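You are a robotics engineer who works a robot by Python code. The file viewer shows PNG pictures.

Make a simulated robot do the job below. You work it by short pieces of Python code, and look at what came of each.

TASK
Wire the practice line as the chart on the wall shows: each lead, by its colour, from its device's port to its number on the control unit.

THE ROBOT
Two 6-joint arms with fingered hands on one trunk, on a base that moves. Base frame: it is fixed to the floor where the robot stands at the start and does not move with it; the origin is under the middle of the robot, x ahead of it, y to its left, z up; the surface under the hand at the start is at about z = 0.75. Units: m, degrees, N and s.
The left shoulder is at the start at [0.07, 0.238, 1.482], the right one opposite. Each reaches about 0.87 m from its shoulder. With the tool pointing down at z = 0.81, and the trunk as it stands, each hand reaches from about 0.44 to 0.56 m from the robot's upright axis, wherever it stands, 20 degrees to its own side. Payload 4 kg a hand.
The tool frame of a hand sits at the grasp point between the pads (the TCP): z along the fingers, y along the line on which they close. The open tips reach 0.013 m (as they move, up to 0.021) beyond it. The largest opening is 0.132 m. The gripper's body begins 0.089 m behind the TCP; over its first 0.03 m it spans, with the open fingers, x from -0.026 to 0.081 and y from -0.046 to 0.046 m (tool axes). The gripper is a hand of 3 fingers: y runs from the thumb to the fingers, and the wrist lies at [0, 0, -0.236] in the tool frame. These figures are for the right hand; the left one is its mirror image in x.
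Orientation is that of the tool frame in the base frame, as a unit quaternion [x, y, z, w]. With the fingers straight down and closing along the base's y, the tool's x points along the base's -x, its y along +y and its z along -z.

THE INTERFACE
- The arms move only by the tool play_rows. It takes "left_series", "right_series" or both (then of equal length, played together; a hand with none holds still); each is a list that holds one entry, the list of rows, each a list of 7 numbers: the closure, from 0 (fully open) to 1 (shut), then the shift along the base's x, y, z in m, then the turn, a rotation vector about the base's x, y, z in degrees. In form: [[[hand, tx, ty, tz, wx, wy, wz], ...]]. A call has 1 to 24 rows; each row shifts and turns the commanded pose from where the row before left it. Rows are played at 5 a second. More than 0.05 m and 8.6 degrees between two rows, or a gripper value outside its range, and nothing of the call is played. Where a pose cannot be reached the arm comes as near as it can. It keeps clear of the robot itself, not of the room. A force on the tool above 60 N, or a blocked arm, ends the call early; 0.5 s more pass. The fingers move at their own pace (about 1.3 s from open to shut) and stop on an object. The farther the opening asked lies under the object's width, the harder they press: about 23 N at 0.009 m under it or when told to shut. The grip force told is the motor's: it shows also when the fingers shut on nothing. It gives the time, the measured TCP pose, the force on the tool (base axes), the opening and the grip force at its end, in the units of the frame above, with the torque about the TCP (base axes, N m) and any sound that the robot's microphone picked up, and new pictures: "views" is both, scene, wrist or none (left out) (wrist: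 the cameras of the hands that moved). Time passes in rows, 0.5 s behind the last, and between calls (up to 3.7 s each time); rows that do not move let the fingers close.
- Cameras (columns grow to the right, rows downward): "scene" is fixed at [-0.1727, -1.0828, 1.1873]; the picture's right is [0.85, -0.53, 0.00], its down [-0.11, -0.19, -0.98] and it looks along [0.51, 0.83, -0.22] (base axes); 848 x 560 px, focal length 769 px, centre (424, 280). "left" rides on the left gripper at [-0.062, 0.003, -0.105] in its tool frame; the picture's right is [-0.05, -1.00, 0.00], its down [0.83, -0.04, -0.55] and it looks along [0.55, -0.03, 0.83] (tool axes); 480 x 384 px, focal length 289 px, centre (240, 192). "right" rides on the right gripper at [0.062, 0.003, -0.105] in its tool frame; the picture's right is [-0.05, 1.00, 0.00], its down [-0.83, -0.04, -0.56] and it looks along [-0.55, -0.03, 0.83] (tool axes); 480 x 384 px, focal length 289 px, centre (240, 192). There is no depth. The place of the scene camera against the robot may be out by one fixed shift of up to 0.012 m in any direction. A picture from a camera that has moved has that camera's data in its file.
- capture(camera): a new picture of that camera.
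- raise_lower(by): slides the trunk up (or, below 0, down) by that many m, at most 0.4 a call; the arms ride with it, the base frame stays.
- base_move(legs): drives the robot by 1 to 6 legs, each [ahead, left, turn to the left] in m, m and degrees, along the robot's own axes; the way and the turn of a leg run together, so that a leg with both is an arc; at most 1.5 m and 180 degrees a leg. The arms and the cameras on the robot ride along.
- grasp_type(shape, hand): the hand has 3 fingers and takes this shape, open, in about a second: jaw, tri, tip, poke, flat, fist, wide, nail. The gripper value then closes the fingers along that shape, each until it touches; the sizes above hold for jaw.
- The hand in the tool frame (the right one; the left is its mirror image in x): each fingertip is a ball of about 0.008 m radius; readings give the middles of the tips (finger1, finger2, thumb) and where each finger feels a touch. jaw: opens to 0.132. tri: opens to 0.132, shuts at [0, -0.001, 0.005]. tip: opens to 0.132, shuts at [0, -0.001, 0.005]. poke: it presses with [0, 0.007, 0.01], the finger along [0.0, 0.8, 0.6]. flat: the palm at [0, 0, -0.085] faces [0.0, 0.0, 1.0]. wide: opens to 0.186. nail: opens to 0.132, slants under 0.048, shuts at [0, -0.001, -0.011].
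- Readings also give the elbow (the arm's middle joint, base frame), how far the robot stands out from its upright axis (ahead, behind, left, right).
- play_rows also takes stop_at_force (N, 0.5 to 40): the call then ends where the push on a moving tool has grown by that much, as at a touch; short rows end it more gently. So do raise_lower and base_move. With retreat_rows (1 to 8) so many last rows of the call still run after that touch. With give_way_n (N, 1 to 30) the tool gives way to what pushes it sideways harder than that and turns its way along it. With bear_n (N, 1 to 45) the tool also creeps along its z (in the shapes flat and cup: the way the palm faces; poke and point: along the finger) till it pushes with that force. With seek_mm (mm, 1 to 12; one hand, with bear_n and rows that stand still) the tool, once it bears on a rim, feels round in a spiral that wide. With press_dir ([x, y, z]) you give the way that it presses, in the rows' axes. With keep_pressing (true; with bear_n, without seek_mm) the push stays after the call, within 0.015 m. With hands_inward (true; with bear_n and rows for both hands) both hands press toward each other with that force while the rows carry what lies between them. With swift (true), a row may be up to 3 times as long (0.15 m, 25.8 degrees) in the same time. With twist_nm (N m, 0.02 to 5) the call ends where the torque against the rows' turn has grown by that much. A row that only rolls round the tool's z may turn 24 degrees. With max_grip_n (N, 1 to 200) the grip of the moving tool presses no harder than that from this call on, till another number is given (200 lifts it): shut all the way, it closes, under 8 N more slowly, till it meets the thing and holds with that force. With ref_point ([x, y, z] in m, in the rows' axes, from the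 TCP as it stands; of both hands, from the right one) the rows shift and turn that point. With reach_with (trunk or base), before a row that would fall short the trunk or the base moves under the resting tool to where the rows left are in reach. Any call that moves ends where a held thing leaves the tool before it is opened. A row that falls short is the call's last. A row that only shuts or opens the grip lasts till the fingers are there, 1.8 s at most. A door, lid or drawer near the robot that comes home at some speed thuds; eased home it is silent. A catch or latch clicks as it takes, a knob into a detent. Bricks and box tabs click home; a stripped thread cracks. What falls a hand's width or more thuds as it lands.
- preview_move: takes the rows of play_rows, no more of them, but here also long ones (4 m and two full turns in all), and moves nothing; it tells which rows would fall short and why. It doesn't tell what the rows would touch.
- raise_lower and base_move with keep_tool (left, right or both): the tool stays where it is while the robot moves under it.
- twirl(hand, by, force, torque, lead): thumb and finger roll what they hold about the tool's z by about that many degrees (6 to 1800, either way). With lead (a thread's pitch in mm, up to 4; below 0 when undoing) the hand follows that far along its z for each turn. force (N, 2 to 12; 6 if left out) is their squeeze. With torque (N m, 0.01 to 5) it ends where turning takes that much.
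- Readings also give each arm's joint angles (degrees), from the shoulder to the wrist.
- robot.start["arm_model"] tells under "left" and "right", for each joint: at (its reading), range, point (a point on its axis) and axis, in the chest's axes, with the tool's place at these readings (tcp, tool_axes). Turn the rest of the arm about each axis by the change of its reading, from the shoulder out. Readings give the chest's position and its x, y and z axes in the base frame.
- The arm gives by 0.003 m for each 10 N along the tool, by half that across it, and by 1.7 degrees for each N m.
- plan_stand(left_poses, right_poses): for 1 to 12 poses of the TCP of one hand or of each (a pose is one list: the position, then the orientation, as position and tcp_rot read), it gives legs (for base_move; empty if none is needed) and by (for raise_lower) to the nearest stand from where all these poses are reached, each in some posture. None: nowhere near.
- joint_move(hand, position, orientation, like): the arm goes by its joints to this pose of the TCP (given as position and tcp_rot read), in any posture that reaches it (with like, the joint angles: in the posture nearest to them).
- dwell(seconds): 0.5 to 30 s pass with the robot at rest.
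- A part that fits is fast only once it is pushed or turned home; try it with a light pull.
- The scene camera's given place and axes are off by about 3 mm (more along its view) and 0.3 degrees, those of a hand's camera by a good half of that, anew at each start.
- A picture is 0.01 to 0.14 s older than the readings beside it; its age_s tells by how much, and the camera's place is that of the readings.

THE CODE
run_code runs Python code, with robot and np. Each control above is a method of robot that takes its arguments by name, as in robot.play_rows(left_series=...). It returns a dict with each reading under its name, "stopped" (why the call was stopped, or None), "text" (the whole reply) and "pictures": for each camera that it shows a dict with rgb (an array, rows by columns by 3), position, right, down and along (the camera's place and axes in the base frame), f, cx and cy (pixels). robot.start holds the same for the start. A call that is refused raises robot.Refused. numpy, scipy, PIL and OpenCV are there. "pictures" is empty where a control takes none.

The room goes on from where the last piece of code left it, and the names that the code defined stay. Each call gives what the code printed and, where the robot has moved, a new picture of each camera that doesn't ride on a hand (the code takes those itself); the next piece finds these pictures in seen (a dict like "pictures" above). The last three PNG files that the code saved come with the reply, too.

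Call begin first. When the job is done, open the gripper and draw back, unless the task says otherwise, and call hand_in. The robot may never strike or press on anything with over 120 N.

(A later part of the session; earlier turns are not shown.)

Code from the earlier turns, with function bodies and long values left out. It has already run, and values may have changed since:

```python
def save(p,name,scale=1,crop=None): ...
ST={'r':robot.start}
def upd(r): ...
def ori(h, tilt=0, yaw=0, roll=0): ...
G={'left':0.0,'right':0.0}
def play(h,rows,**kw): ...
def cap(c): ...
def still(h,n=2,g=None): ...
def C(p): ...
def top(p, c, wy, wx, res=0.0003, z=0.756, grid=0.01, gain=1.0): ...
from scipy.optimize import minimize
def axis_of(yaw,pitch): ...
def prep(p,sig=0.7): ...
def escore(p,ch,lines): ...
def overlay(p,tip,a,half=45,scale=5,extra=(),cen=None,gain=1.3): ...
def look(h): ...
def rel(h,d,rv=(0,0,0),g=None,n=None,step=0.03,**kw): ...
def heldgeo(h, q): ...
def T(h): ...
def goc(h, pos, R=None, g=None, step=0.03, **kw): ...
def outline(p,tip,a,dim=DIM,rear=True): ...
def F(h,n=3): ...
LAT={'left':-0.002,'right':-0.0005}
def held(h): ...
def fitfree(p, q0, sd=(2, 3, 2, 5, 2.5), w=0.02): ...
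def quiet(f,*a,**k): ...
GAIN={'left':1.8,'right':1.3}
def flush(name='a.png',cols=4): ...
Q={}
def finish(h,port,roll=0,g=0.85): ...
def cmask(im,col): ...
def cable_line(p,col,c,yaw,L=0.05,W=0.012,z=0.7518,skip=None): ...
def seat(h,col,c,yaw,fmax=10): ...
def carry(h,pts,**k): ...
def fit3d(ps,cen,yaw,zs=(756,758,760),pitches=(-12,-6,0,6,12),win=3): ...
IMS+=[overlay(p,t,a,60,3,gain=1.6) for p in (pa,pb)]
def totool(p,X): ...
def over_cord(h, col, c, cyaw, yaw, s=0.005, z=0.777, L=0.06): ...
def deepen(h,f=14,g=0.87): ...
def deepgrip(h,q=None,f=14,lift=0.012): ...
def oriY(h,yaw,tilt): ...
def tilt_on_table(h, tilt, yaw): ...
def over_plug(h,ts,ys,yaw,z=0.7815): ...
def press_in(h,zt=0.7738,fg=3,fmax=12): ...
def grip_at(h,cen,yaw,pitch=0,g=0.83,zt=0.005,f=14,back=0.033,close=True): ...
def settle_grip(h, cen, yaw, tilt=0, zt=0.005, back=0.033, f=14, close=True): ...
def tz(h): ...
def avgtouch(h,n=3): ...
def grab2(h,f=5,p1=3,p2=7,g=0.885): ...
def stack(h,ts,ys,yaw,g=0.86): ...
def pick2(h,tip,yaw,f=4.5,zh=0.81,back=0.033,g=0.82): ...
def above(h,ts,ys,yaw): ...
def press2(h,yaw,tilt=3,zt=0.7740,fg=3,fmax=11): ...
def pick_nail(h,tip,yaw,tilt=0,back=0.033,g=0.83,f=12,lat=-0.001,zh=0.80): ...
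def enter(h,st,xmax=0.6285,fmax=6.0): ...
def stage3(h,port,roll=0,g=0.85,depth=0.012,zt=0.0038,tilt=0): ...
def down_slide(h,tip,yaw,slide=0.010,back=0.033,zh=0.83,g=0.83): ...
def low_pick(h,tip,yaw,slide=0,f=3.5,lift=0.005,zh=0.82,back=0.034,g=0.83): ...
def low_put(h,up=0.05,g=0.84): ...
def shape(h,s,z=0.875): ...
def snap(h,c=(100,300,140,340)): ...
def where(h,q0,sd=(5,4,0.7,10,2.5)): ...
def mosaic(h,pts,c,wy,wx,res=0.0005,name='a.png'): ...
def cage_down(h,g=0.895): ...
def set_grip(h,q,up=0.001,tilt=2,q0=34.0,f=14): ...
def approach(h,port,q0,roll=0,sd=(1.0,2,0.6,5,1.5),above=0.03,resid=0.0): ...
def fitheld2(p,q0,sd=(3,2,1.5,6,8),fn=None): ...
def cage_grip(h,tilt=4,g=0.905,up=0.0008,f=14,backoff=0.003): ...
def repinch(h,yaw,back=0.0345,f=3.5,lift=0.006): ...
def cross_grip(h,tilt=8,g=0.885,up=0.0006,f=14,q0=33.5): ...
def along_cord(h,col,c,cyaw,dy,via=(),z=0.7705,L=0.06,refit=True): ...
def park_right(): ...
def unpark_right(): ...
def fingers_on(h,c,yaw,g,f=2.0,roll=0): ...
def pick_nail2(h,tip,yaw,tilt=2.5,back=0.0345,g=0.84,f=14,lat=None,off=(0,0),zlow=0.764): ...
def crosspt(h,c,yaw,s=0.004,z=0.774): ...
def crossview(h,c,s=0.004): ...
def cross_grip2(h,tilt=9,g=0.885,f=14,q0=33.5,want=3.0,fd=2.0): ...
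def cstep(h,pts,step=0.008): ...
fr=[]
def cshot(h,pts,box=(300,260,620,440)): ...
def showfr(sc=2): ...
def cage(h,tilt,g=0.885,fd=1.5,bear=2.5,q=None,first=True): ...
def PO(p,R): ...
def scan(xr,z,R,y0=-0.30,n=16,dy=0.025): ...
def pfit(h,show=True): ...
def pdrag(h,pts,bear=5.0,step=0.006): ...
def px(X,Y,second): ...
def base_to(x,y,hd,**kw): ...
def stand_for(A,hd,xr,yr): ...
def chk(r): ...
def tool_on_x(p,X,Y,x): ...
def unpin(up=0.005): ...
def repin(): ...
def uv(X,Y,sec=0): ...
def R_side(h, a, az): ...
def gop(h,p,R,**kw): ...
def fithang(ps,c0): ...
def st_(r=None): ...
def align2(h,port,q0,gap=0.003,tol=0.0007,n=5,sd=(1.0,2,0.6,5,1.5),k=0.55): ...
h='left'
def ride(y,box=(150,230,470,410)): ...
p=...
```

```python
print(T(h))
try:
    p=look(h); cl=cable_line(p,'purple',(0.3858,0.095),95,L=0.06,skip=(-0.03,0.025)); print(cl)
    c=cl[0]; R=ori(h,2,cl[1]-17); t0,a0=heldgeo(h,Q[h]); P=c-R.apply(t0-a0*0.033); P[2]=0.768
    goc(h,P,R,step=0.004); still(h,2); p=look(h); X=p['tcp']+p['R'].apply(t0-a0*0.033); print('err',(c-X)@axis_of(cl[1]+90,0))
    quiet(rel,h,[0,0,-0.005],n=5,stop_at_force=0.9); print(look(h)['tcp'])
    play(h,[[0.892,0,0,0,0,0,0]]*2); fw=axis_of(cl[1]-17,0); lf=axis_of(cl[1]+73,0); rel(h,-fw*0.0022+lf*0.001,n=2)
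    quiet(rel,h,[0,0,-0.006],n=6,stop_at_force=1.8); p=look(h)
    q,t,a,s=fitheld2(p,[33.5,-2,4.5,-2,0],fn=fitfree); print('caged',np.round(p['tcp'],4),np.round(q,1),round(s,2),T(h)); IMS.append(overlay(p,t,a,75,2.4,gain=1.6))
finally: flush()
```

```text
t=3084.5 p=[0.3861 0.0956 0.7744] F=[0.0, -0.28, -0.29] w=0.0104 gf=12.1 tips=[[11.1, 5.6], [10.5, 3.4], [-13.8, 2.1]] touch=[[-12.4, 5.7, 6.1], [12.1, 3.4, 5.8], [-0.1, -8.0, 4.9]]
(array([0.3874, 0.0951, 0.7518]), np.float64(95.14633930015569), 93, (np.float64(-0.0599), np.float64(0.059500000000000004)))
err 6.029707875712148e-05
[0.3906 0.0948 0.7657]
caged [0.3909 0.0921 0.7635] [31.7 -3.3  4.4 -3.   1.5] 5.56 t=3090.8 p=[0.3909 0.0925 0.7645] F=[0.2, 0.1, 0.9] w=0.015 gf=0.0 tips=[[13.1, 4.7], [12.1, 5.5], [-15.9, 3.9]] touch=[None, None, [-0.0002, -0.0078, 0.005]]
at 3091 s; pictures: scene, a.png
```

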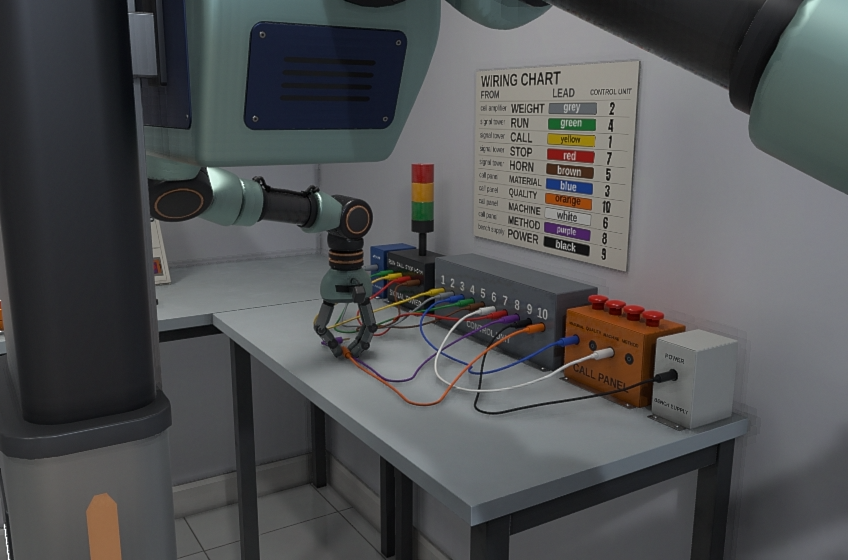

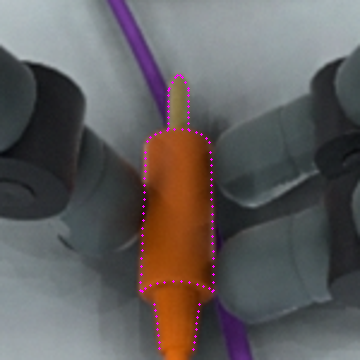

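```python
play(h,[[1,0,0,0,0,0,0]]*4,max_grip_n=12); rel(h,[0,0,0.010],n=3); still(h,1); p=look(h)
q,t,a,s=fitheld2(p,[31.8,-2.5,4.6,-2,1]); Q[h]=q; print(held(h),np.round(q,1),round(s,2),avgtouch(h,3),T(h)); IMS.append(overlay(p,t,a,75,2.4,gain=1.6))
upd(robot.dwell(seconds=5)); print(avgtouch(h,3),T(h)); p=look(h); q,t,a,s=fitheld2(p,q); print(np.round(q,1)); IMS.append(overlay(p,t,a,75,2.4,gain=1.6)); flush()
```

```text
True [31.7 -4.7  5.2 -8.9 -0.7] 4.26 (array([7.1, 6.1, 5. ]), np.float64(7.7)) t=3094.2 p=[0.3899 0.0932 0.7751] F=[0.11, -0.08, -0.32] w=0.0077 gf=12.2 tips=[[8.0, 4.9], [6.3, 5.1], [-17.5, 3.7]] touch=[[-11.5, 1.7, 7.2], [11.5, 0.8, 5.4], [0.0, -11.5, 5.0]]
(array([6.4, 5.7, 5. ]), np.float64(7.7)) t=3100.1 p=[0.3899 0.0932 0.7751] F=[0.21, 0.0, -0.04] w=0.0077 gf=12.1 tips=[[8.0, 4.9], [6.3, 5.1], [-17.5, 3.7]] touch=[[-12.0, 1.9, 6.5], [10.7, 0.9, 5.9], [0.6, -10.3, 5.0]]
[31.4 -6.6  5.4 -4.1  0.7]
at 3100 s; pictures: scene, a.png
```

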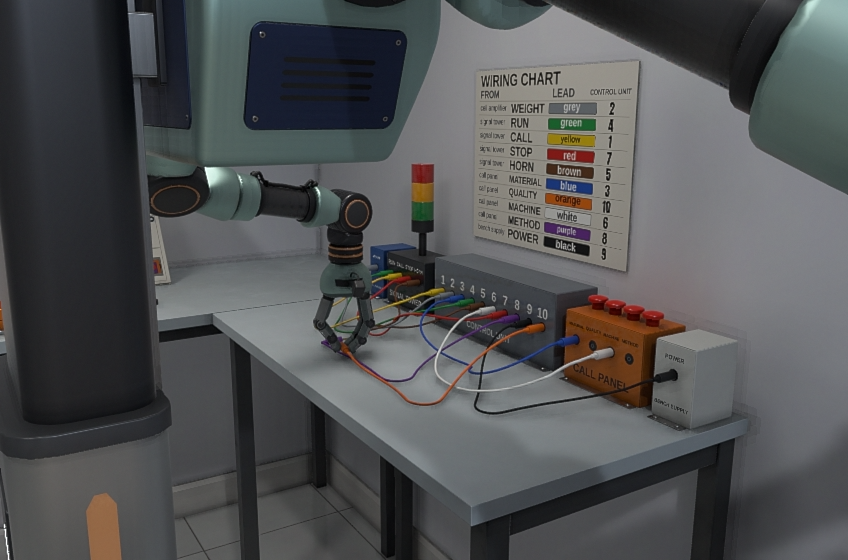

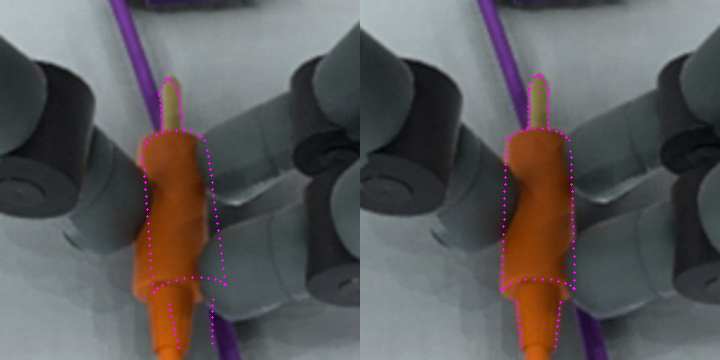

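```python
Q[h]=q
base_to(-0.05,-0.28,0,keep_tool='left'); base_to(-0.17,-0.115,0,keep_tool='left'); print(tz(h),ST['r']['left_position'],ST['r']['right_position'])
def st_(box=(230,270,570,520)):
    print('     ',tz(h),ST['r'][h+'_gripper_width'],np.round(ST['r'][h+'_ft_force'],1),ST['r'][h+'_position'])
    fr.append(cap('scene')['rgb'][box[1]:box[3],box[0]:box[2]])
    if not held(h): raise RuntimeError('plug lost')
fr.clear()
try:
    st_()
    gop(h,[0.33,0.085,0.778],ori(h,0,100),step=0.008); st_()
    gop(h,[0.255,0.07,0.78],ori(h,-10,115),step=0.008); st_()
    gop(h,[0.205,0.03,0.775],ori(h,-30,112),step=0.008); st_()
finally:
    showfr(1.6)
```

```text
base [-0.0498, -0.2831, -0.1] None
base [-0.1702, -0.1102, -0.2] None
[7.7, 7.1, 5.0] [0.3927, 0.0901, 0.7748] [0.2718, -0.7336, 0.9604]
      [7.7, 7.1, 5.0] 0.0077 [-1.1  0.5 -1. ] [0.3927, 0.0901, 0.7748]
  at [0.3285, 0.085, 0.7796] [14.3, -5.6, 0.0, 82.8, -5.5, -97.2, 11.3] None
      [7.5, 7.7, 6.4] 0.0077 [-0.5 -0.1 -1. ] [0.3285, 0.085, 0.7796]
  at [0.2539, 0.0704, 0.7807] [-2.6, -2.9, 0.0, 102.7, 6.5, -95.5, 25.8] None
      [7.1, 7.7, 5.0] 0.0077 [0.1 0.7 0.1] [0.2539, 0.0704, 0.7807]
  at [0.205, 0.0299, 0.7775] [-16.4, 3.5, 0.0, 109.8, 30.7, -81.3, 22.4] None
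      [7.5, 6.7, 5.6] 0.0077 [ 0.   0.4 -0.3] [0.205, 0.0299, 0.7775]
at 3116 s; pictures: scene, s.png
```

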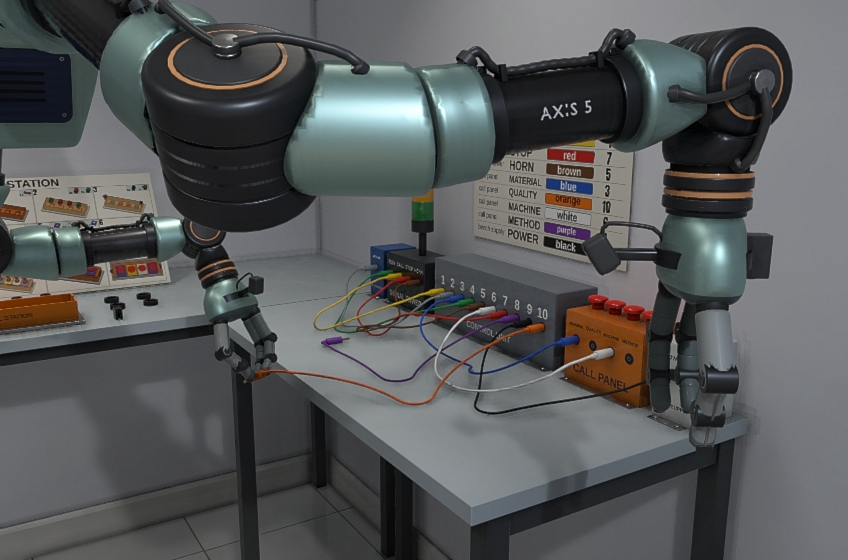

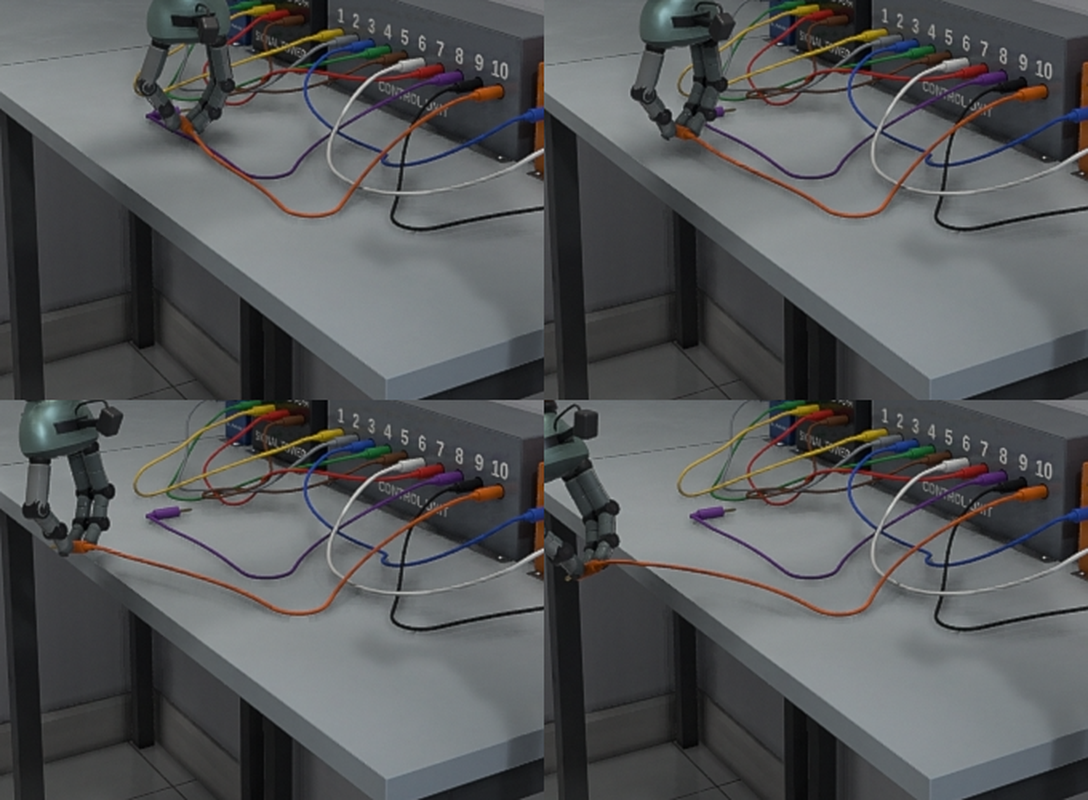

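```python
try:
    gop(h,[0.197,-0.01,0.775],ori(h,-48,103),step=0.01); st_()
    upd(robot.raise_lower(by=-0.10)); st_()
    gop(h,[0.20,-0.055,0.715],ori(h,-72,100),step=0.012)
    upd(robot.raise_lower(by=-0.09)); st_()
    gop(h,[0.235,-0.085,0.655],ori(h,-88,100),step=0.012)
    upd(robot.raise_lower(by=-0.055)); st_()
finally:
    showfr(1.6); print(ST['r']['chest position'],ST['r']['right_position'])
```

```text
at [0.1976, -0.0127, 0.7766] [-15.7, 7.1, 0.0, 100.1, 55.1, -75.6, 5.0] None
      [7.0, 7.2, 6.1] 0.0077 [ 0.   0.8 -1.1] [0.1976, -0.0127, 0.7766]
      [6.2, 7.5, 6.1] 0.0077 [ 0.9  0.1 -1.2] [0.1965, -0.0106, 0.6751]
  at [0.2005, -0.0546, 0.7148] [-13.2, 6.9, 0.0, 89.3, 81.5, -76.1, -10.2] None
      [6.4, 7.3, 5.9] 0.0077 [-0.2 -0.1 -0.1] [0.1997, -0.0547, 0.626]
  at [0.2361, -0.0829, 0.6567] [-5.0, 3.2, 0.0, 75.5, 94.6, -80.2, -19.6] None
      [7.8, 6.8, 5.9] 0.0077 [ 0.1 -1.   0.3] [0.2356, -0.0839, 0.6016]
[-0.1675, -0.112, 1.0658] [0.2692, -0.7332, 0.7151]
at 3125 s; pictures: scene, s.png
```

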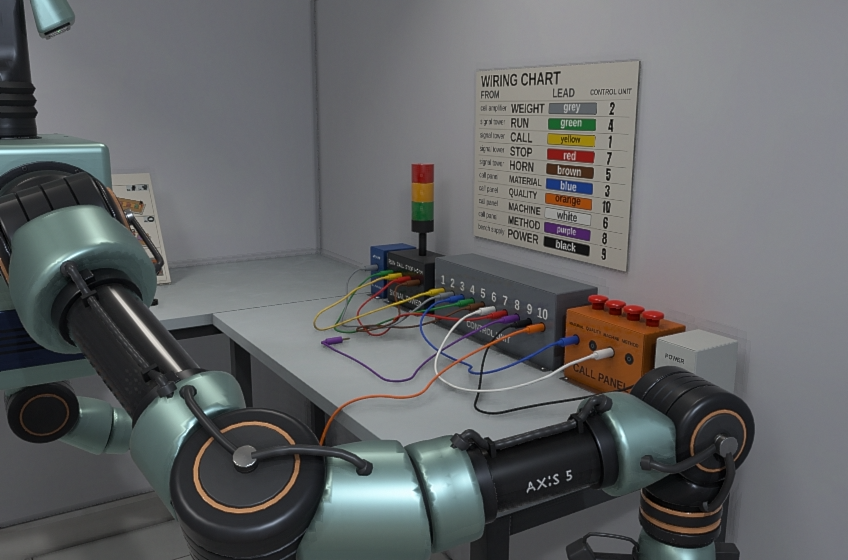

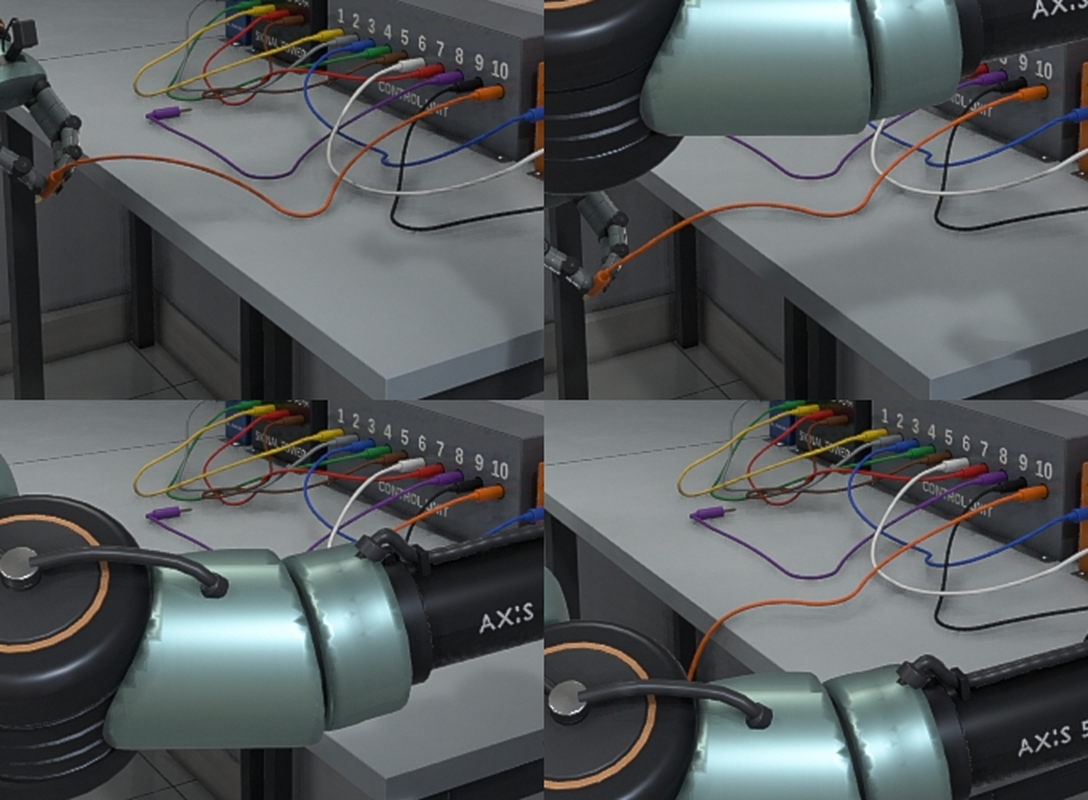

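```python
import inspect
h='left'
still(h,2); print(T(h)); print(LAT, Q, G)
p=look(h); save(np.clip(p['rgb'][::-1,::-1]*GAIN[h],0,255).astype(np.uint8),'a.png')
print(p['tcp'],p['R'].as_matrix().round(3))
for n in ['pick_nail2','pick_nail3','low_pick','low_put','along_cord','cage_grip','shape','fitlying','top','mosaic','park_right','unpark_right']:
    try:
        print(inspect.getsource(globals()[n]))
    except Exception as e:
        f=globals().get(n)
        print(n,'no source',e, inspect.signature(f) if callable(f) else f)
```

```text
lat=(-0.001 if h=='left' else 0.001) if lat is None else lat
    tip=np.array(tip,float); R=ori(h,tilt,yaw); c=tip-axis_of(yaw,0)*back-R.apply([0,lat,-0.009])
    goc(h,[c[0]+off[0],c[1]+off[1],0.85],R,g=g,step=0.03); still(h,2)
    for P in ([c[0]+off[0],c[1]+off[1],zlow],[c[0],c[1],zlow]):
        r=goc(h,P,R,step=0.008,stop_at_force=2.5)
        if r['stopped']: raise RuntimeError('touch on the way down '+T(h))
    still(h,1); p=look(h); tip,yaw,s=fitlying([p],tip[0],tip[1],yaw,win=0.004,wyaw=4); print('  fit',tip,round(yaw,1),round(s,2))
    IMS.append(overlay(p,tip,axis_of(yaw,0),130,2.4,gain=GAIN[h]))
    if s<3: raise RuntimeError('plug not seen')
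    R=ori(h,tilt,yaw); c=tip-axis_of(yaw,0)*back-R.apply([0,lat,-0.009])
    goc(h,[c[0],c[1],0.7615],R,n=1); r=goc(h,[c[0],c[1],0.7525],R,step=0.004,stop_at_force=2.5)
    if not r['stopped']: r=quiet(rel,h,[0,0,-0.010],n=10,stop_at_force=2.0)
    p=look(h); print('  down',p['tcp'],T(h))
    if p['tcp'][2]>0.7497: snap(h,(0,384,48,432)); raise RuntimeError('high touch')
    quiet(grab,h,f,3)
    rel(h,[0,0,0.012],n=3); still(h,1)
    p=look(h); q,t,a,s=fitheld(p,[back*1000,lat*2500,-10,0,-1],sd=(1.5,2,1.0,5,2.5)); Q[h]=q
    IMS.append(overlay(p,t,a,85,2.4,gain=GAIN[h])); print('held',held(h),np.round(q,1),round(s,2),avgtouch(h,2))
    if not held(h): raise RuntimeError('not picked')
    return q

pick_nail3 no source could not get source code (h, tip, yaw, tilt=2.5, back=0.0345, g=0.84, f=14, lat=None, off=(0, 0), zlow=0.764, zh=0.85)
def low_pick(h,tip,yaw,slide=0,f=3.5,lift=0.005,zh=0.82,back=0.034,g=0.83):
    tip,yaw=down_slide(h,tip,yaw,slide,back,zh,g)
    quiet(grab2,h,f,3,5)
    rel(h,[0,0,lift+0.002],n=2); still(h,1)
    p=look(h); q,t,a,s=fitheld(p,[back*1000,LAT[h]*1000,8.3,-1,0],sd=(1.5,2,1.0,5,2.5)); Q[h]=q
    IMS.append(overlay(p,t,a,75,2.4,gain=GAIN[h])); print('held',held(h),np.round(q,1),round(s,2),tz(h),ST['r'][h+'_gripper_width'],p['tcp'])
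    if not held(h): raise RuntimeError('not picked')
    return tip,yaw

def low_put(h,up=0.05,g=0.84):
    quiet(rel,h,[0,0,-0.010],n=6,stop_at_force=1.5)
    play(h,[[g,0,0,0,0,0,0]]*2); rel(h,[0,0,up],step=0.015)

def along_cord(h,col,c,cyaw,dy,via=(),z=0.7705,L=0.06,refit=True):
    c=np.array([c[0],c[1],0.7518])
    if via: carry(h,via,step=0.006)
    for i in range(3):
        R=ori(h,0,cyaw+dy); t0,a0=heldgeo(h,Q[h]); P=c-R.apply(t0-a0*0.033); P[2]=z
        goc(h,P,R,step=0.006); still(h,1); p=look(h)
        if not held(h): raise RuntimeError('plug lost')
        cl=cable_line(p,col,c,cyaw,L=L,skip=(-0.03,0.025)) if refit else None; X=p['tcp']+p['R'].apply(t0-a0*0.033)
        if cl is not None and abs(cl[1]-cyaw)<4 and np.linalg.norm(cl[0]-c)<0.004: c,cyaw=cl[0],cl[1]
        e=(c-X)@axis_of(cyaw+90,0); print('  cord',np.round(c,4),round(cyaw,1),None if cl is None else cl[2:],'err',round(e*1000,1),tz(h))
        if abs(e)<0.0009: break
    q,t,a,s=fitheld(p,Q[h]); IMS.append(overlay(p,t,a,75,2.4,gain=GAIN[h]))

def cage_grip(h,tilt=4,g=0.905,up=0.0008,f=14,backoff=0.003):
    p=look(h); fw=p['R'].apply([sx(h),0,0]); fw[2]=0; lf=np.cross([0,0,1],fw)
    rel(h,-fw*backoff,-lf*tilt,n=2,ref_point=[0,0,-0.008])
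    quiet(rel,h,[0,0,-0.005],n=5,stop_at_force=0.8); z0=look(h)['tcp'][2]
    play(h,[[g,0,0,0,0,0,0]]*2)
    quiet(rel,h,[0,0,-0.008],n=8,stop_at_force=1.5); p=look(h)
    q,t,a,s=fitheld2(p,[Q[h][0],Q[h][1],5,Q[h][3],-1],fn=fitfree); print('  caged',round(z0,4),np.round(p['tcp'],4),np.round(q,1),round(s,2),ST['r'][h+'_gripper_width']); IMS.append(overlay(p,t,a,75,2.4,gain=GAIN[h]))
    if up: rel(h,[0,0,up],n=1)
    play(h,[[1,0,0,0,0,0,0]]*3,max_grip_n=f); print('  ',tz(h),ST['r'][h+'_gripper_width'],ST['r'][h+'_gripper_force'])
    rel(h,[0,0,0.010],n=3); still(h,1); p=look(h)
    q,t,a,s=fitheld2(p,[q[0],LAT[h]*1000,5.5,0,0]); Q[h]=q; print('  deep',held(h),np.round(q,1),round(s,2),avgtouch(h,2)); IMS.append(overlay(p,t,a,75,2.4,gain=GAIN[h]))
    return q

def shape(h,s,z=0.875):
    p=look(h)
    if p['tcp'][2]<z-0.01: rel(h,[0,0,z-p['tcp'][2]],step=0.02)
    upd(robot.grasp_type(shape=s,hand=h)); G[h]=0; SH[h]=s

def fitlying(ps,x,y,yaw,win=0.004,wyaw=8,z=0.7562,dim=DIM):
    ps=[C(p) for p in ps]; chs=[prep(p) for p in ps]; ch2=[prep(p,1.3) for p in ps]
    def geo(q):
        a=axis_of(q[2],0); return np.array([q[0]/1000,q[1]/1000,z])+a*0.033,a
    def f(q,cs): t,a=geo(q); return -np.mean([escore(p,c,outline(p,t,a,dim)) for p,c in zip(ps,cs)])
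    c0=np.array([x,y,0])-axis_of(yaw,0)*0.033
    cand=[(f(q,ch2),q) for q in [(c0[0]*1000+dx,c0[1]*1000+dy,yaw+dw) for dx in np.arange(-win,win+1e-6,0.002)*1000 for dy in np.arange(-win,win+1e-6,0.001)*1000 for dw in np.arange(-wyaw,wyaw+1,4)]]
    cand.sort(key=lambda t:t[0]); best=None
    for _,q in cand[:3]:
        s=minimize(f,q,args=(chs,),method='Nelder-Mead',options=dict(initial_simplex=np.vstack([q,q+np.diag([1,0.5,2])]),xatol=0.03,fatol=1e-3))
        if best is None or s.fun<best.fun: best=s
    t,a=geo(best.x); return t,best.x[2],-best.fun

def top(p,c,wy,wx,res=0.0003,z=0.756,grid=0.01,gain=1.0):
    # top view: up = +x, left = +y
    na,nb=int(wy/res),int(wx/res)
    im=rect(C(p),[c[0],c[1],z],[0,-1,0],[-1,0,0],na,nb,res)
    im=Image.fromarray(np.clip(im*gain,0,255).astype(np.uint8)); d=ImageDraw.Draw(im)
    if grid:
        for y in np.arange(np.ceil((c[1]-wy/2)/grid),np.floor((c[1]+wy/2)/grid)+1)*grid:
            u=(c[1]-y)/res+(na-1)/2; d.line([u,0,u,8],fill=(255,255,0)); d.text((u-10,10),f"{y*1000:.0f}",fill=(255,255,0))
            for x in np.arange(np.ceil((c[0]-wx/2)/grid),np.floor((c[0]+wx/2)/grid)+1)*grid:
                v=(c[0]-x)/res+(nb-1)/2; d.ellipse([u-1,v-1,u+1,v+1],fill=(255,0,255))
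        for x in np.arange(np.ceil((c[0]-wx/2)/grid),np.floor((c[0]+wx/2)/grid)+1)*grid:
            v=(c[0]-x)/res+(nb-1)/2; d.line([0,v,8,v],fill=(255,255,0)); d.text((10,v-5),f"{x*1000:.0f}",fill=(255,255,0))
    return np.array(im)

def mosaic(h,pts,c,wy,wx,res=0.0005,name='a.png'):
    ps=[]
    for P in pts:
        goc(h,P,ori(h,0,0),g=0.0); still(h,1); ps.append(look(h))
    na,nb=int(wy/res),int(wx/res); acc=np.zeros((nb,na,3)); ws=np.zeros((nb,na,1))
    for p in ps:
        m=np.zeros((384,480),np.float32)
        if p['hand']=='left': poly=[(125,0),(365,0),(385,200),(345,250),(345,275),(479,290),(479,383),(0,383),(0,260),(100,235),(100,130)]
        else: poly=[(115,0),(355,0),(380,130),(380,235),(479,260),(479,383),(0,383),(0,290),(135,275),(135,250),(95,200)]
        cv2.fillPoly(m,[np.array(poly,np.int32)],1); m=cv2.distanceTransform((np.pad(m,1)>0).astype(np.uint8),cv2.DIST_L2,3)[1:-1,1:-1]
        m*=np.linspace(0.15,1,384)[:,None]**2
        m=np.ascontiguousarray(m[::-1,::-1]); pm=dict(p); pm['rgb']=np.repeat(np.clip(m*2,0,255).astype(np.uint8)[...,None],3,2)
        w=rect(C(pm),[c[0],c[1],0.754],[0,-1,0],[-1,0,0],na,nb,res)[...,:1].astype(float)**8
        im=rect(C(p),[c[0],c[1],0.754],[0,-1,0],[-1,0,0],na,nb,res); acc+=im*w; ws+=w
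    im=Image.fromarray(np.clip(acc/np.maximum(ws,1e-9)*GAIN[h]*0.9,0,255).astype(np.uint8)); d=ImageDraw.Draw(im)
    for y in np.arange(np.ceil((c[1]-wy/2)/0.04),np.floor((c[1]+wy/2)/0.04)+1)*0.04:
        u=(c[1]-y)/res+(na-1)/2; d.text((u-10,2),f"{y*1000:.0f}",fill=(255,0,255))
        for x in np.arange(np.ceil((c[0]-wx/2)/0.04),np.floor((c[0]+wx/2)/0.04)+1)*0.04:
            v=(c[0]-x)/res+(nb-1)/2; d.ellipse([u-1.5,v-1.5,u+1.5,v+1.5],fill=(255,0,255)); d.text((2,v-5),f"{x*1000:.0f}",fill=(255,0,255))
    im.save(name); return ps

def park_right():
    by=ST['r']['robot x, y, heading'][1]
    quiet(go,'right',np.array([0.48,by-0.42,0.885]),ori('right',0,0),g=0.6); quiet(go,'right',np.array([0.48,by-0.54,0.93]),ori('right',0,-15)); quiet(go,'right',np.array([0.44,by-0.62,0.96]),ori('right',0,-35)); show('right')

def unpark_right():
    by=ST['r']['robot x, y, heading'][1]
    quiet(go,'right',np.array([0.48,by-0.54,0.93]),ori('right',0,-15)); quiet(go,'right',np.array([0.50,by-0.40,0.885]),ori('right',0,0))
at 3126 s; pictures: scene, a.png
```

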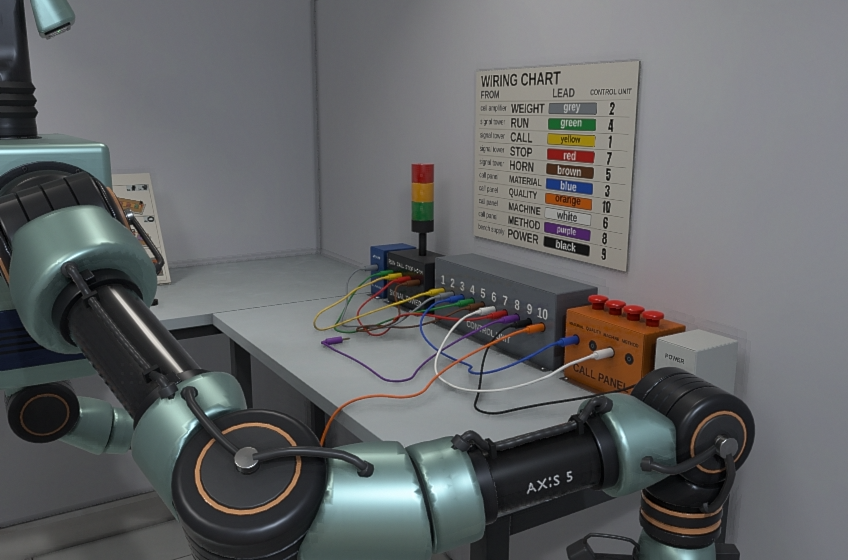

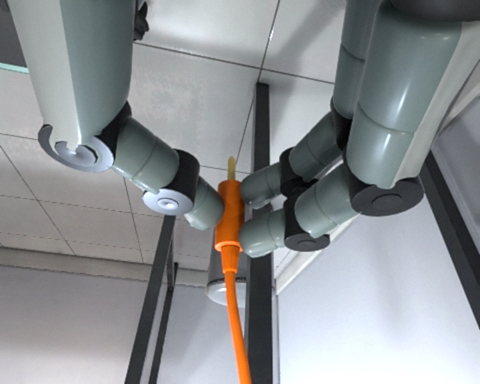

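```python
print(T(h)); print(LAT, Q, G); print(p['tcp'],p['R'].as_matrix().round(3))
q,t,a,s=fitheld2(p,[34,-1,7,0,0]); print(q,t,a,s)
```

```text
t=3125.9 p=[ 0.2358 -0.084   0.6013] F=[-0.26, 0.13, 0.03] w=0.0077 gf=12.2 tips=[[7.2, 5.1], [6.3, 5.1], [-15.9, 3.4]] touch=[[-11.9, 1.0, 7.4], [11.1, 0.1, 7.4], [0.2, -9.3, 6.2]]
{'left': -0.002, 'right': 0.001} {'left': array([31.4338, -6.6367,  5.367 , -4.1479,  0.6921]), 'right': array([ 40.1924,   1.431 , -12.3099,   1.1141,  -3.1363])} {'left': 1.0, 'right': 0.6}
[ 0.2365 -0.0839  0.599 ] [[-0.004  0.984  0.177]
 [ 0.038  0.177 -0.984]
 [-0.999  0.003 -0.039]]
[31.6595 -2.7552  7.5411  7.7495  5.0599] [ 0.2389 -0.087   0.5676] [ 0.1127  0.1484 -0.9825] 4.321192893448387
at 3126 s; pictures: none, as the robot has not moved
```

```python
c_h=t-a*0.033; print(c_h)
play(h,[[0.9,0,0,0,0,0,0]]*2); play(h,[[0.85,0,0,0,0,0,0]]*2); play(h,[[0.8,0,0,0,0,0,0]]*3)
upd(robot.dwell(seconds=2)); p=snap(h,(60,384,78,402))
zt_=p['R'].apply([0,0,1])
rel(h,-zt_*0.035,step=0.008); upd(robot.dwell(seconds=2)); p=snap(h,(60,384,78,402)); V=[p]
print(T(h)); flush()
```

```text
[ 0.2352 -0.0919  0.6001]
t=3134.5 p=[ 0.229  -0.0507  0.6014] F=[0.04, -0.07, 0.09] w=0.0264 gf=0.0 tips=[[20.2, 5.2], [21.2, 5.9], [-23.6, 4.9]] touch=None
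at 3134 s; pictures: scene, a.png
```

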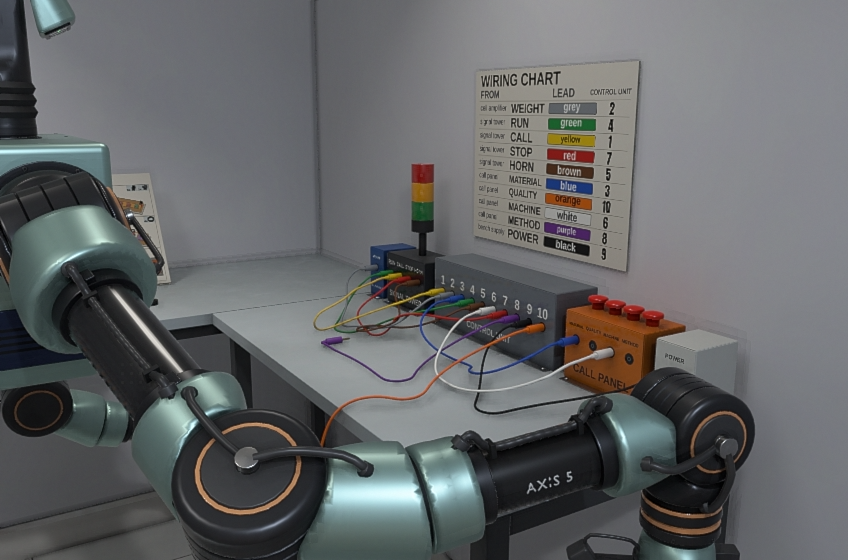

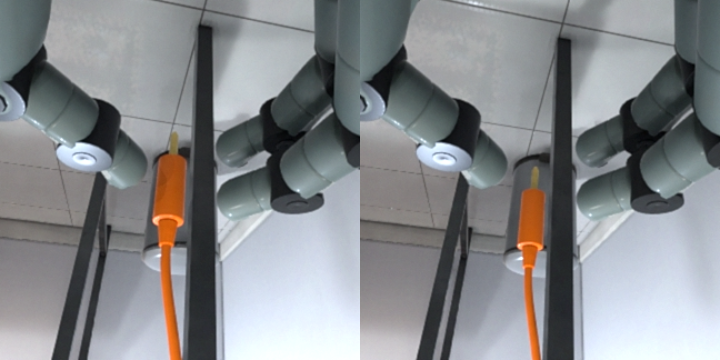

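```python
p0=V[0]; P0=p0['tcp'].copy(); R0=p0['R']
xl=R0.apply([0,1,0])
for off in (xl*0.025+[0,0,-0.005], -xl*0.035+[0,0,-0.005], np.array([0,0,-0.035]), np.zeros(3)):
    r=goc(h,P0+off,R0,step=0.012); still(h,3); V.append(snap(h,(60,384,78,402)))
IMS.clear()
x,t,a,s=fithang(V,c_h+[0,0,-0.002]); print(x,t,a,s)
for p in V: IMS.append(overlay(p,t,a,70,2.6,gain=GAIN[h]))
flush(cols=3)
```

```text
[ 233.888  -106.8311  600.282    -4.6691   39.5098] [ 0.2317 -0.0881  0.5732] [-0.0669  0.5664 -0.8214] 4.921502113342285
at 3142 s; pictures: scene, a.png
```

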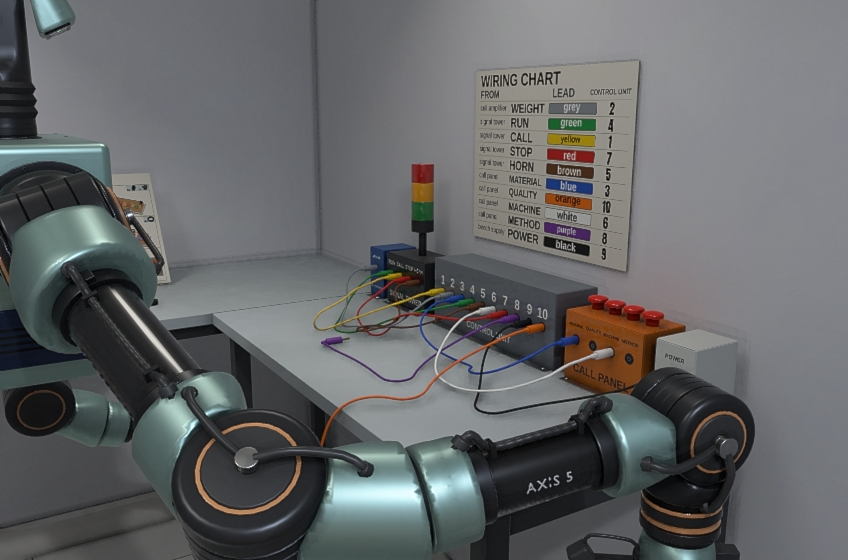

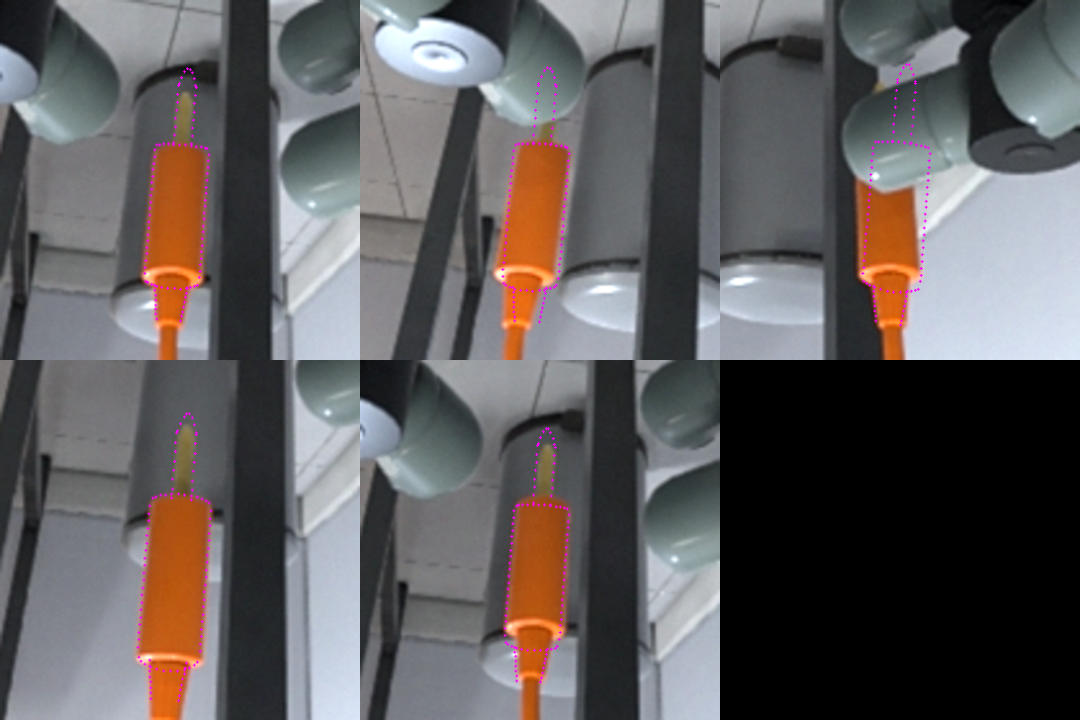

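```python
def fithang2(ps,c0,tl=(0,0)):
    pcs=[C(p) for p in ps]; chs=[prep(p) for p in pcs]; ch2=[prep(p,1.3) for p in pcs]
    def geo(q):
        a=np.array([np.radians(q[3]),np.radians(q[4]),-1]); a/=np.linalg.norm(a); return q[:3]/1000+a*0.033,a
    def f(q,cs): t,a=geo(q); return -np.mean([escore(pc,c,outline(pc,t,a)) for pc,c in zip(pcs,cs)])
    cand=[(f(q,ch2),q) for q in [np.r_[np.array(c0)*1000+[dx,dy,dz],tl[0],tl[1]+ty] for dx in (-2,0,2) for dy in (-12,-8,-4,0,4) for dz in (-6,-3,0,3,6) for ty in (-10,0,10,20)]]
    cand.sort(key=lambda t:t[0]); out=[]
    for _,q in cand[:5]:
        for cs,sc in ((ch2,1.5),(chs,1.0),(chs,0.6)):
            s=minimize(f,q,args=(cs,),method='Nelder-Mead',options=dict(initial_simplex=np.vstack([q,q+np.diag([1,1,1,2,2])*sc]),xatol=0.03,fatol=1e-3,maxfev=800)); q=s.x
        out.append((-s.fun,q)); print(np.round(q,1),round(-s.fun,2))
    out.sort(key=lambda t:-t[0]); q=out[0][1]
    return q,*geo(q),out[0][0]
x,t,a,s=fithang2(V,[0.2335,-0.095,0.600]); print(x,t,a,s)
for p in V: IMS.append(overlay(p,t,a,70,2.6,gain=GAIN[h]))
flush(cols=3)
```

```text
[ 234.2 -110.7  599.    -0.3    5.4] 5.07
[ 234.2 -110.7  599.    -0.3    5.3] 5.07
[ 233.8 -106.2  600.2    0.4   -4.2] 5.1
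[ 234.2 -110.7  599.    -0.2    5.3] 5.07
[ 234.3 -111.9  598.5   -0.2    3.8] 5.09
[ 233.8348 -106.1505  600.2131    0.425    -4.2407] [ 0.2341 -0.1086  0.5673] [ 0.0074 -0.0738 -0.9972] 5.099658012390137
at 3142 s; pictures: a.png
```

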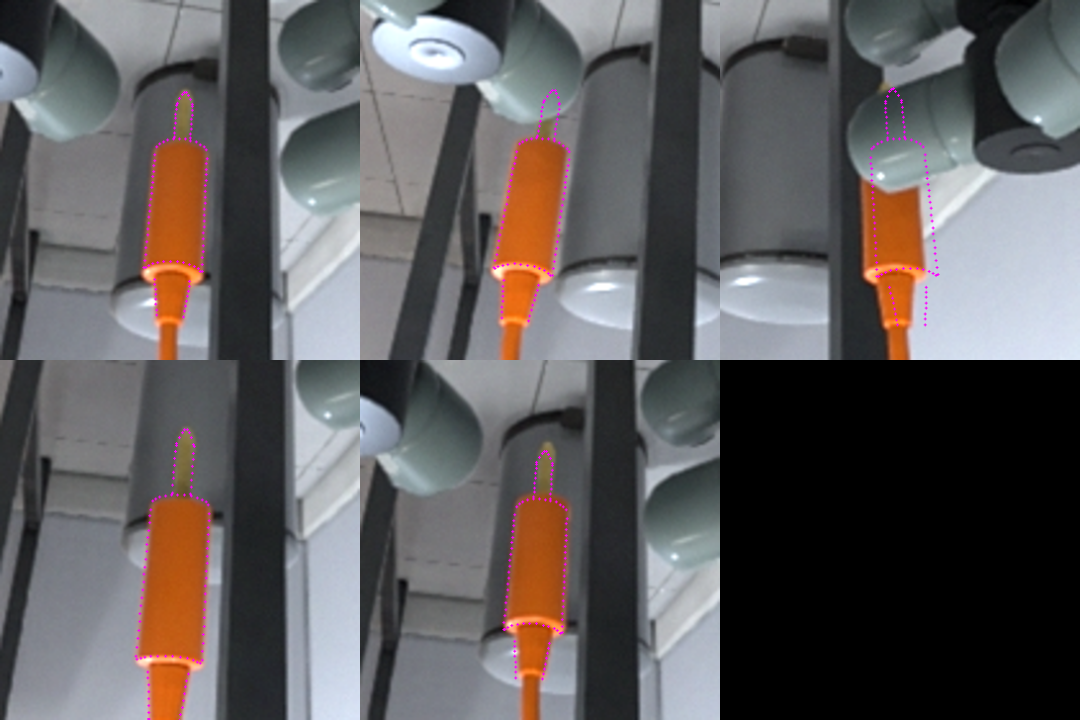

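```python
upd(robot.dwell(seconds=25))
for i in range(6):
    p=look(h); x1,t1,a1,s1=fithang([p],x[:3]/1000); print(np.round(x1,1),round(s1,2)); still(h,1)
```

```text
[ 234.6 -109.2  597.7   -0.5    2.8] 5.88
[ 234.5 -108.7  597.9   -0.3    2.3] 5.89
[ 234.5 -109.   597.7   -0.4    2.7] 5.94
[ 234.6 -109.3  597.6   -0.4    2.9] 5.89
[ 234.6 -109.5  597.5   -0.5    2.8] 5.85
[ 234.6 -109.7  597.4   -0.5    3.3] 5.83
at 3169 s; pictures: scene
```

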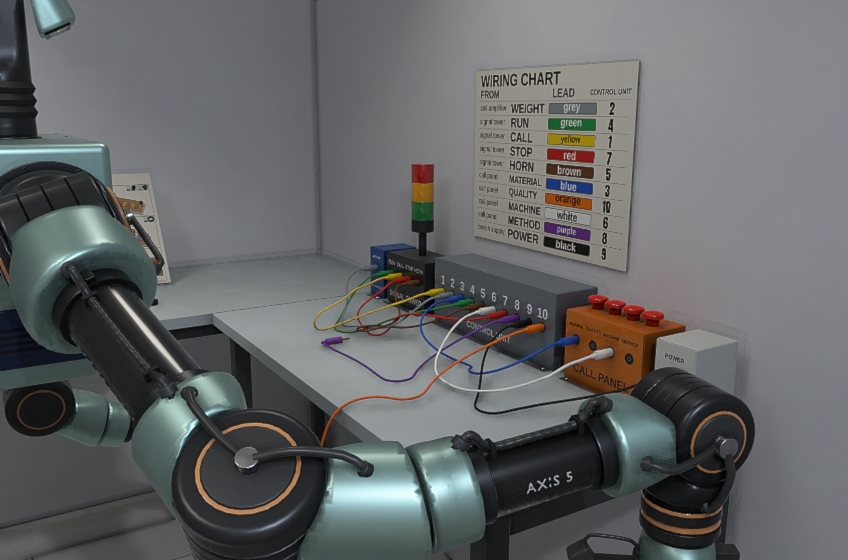

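```python
V=[look(h)]
P0=V[0]['tcp'].copy(); zt_=R0.apply([0,0,1])
for off in (xl*0.018+zt_*0.01+[0,0,-0.012], -xl*0.022+zt_*0.01+[0,0,-0.012], np.array([0,0,-0.035])+zt_*0.01, zt_*0.02):
    r=goc(h,P0+off,R0,step=0.012); still(h,3); V.append(look(h))
x,t,a,s=fithang(V,[0.2345,-0.109,0.5977]); print(x,t,a,s)
for p in V: IMS.append(overlay(p,t,a,70,2.6,gain=GAIN[h])); print(np.round(fithang([p],x[:3]/1000)[0],1))
flush(cols=3)
```

```text
[ 233.4588 -107.6048  599.0283   -0.0881   -0.2816] [ 0.2334 -0.1078  0.566 ] [-0.0015 -0.0049 -1.    ] 5.387217044830322
[ 234.6 -109.6  597.4   -0.5    3.1]
[ 233.7 -109.6  598.3    0.     1.1]
[ 232.8 -104.5  600.     0.    -0.7]
[ 233.6 -109.7  598.5   -0.6    3.1]
[ 232.3 -107.6  600.4   -0.     0.9]
at 3176 s; pictures: scene, a.png
```

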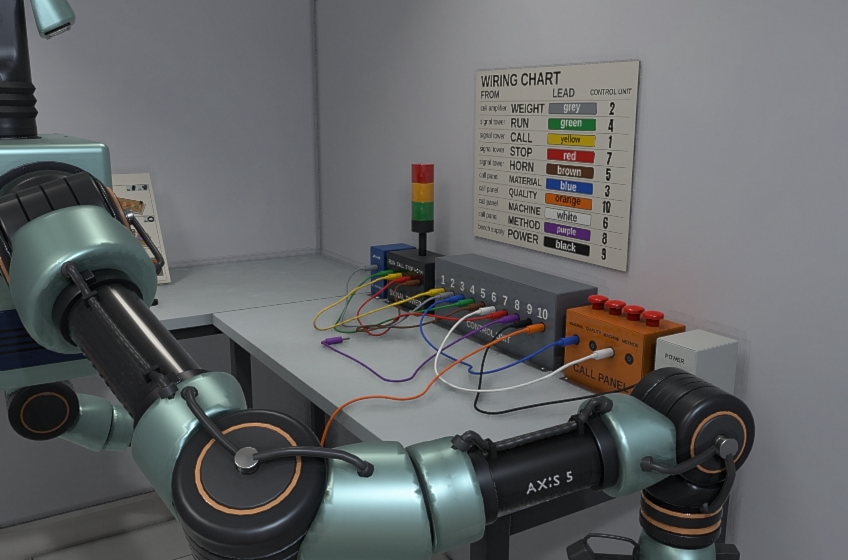

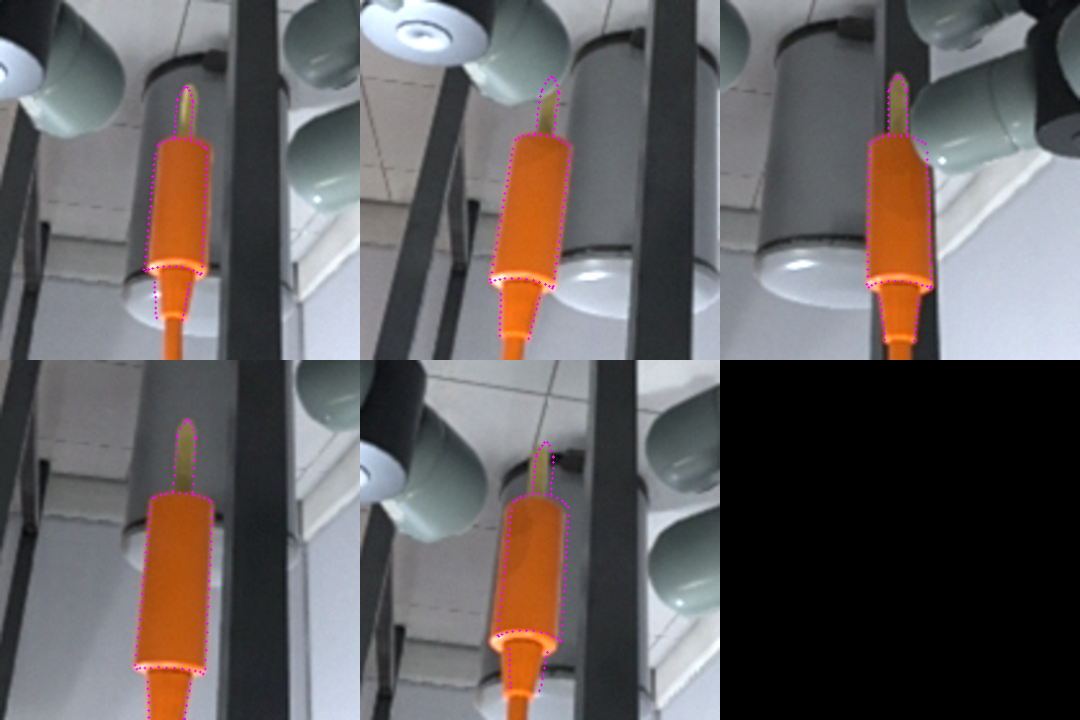

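```python
Bw=np.array([0.2333,-0.1080,0.5992]); a=np.array([0,0.01,-1.])
Rs=R_side(h,a,-80); P=Bw-Rs.apply([0.0005,LAT[h],0.004])
goc(h,P-Rs.apply([0,0,0.015]),Rs,step=0.008); still(h,2)
goc(h,P,Rs,step=0.005); still(h,3)
p=look(h); q,t,a,s=fitheld2(p,[33.5,-2,4,0,0]); print(np.round(q,1),s,p['tcp'],P); IMS.append(overlay(p,t,a,85,2.4,gain=GAIN[h]))
q,t,a,s=fitheld2(p,[33.5,-2,4,0,0],fn=fitfree); print(np.round(q,1),s); IMS.append(overlay(p,t,a,85,2.4,gain=GAIN[h]))
flush()
```

```text
[32.3 -1.6  4.4 -0.5 -3.2] 5.610233166501862 [ 0.2351 -0.104   0.5984] [ 0.2346 -0.1037  0.5997]
[31.7 -1.6  3.7 -0.7 -4.4] 6.021465803905246
at 3179 s; pictures: scene, a.png
```

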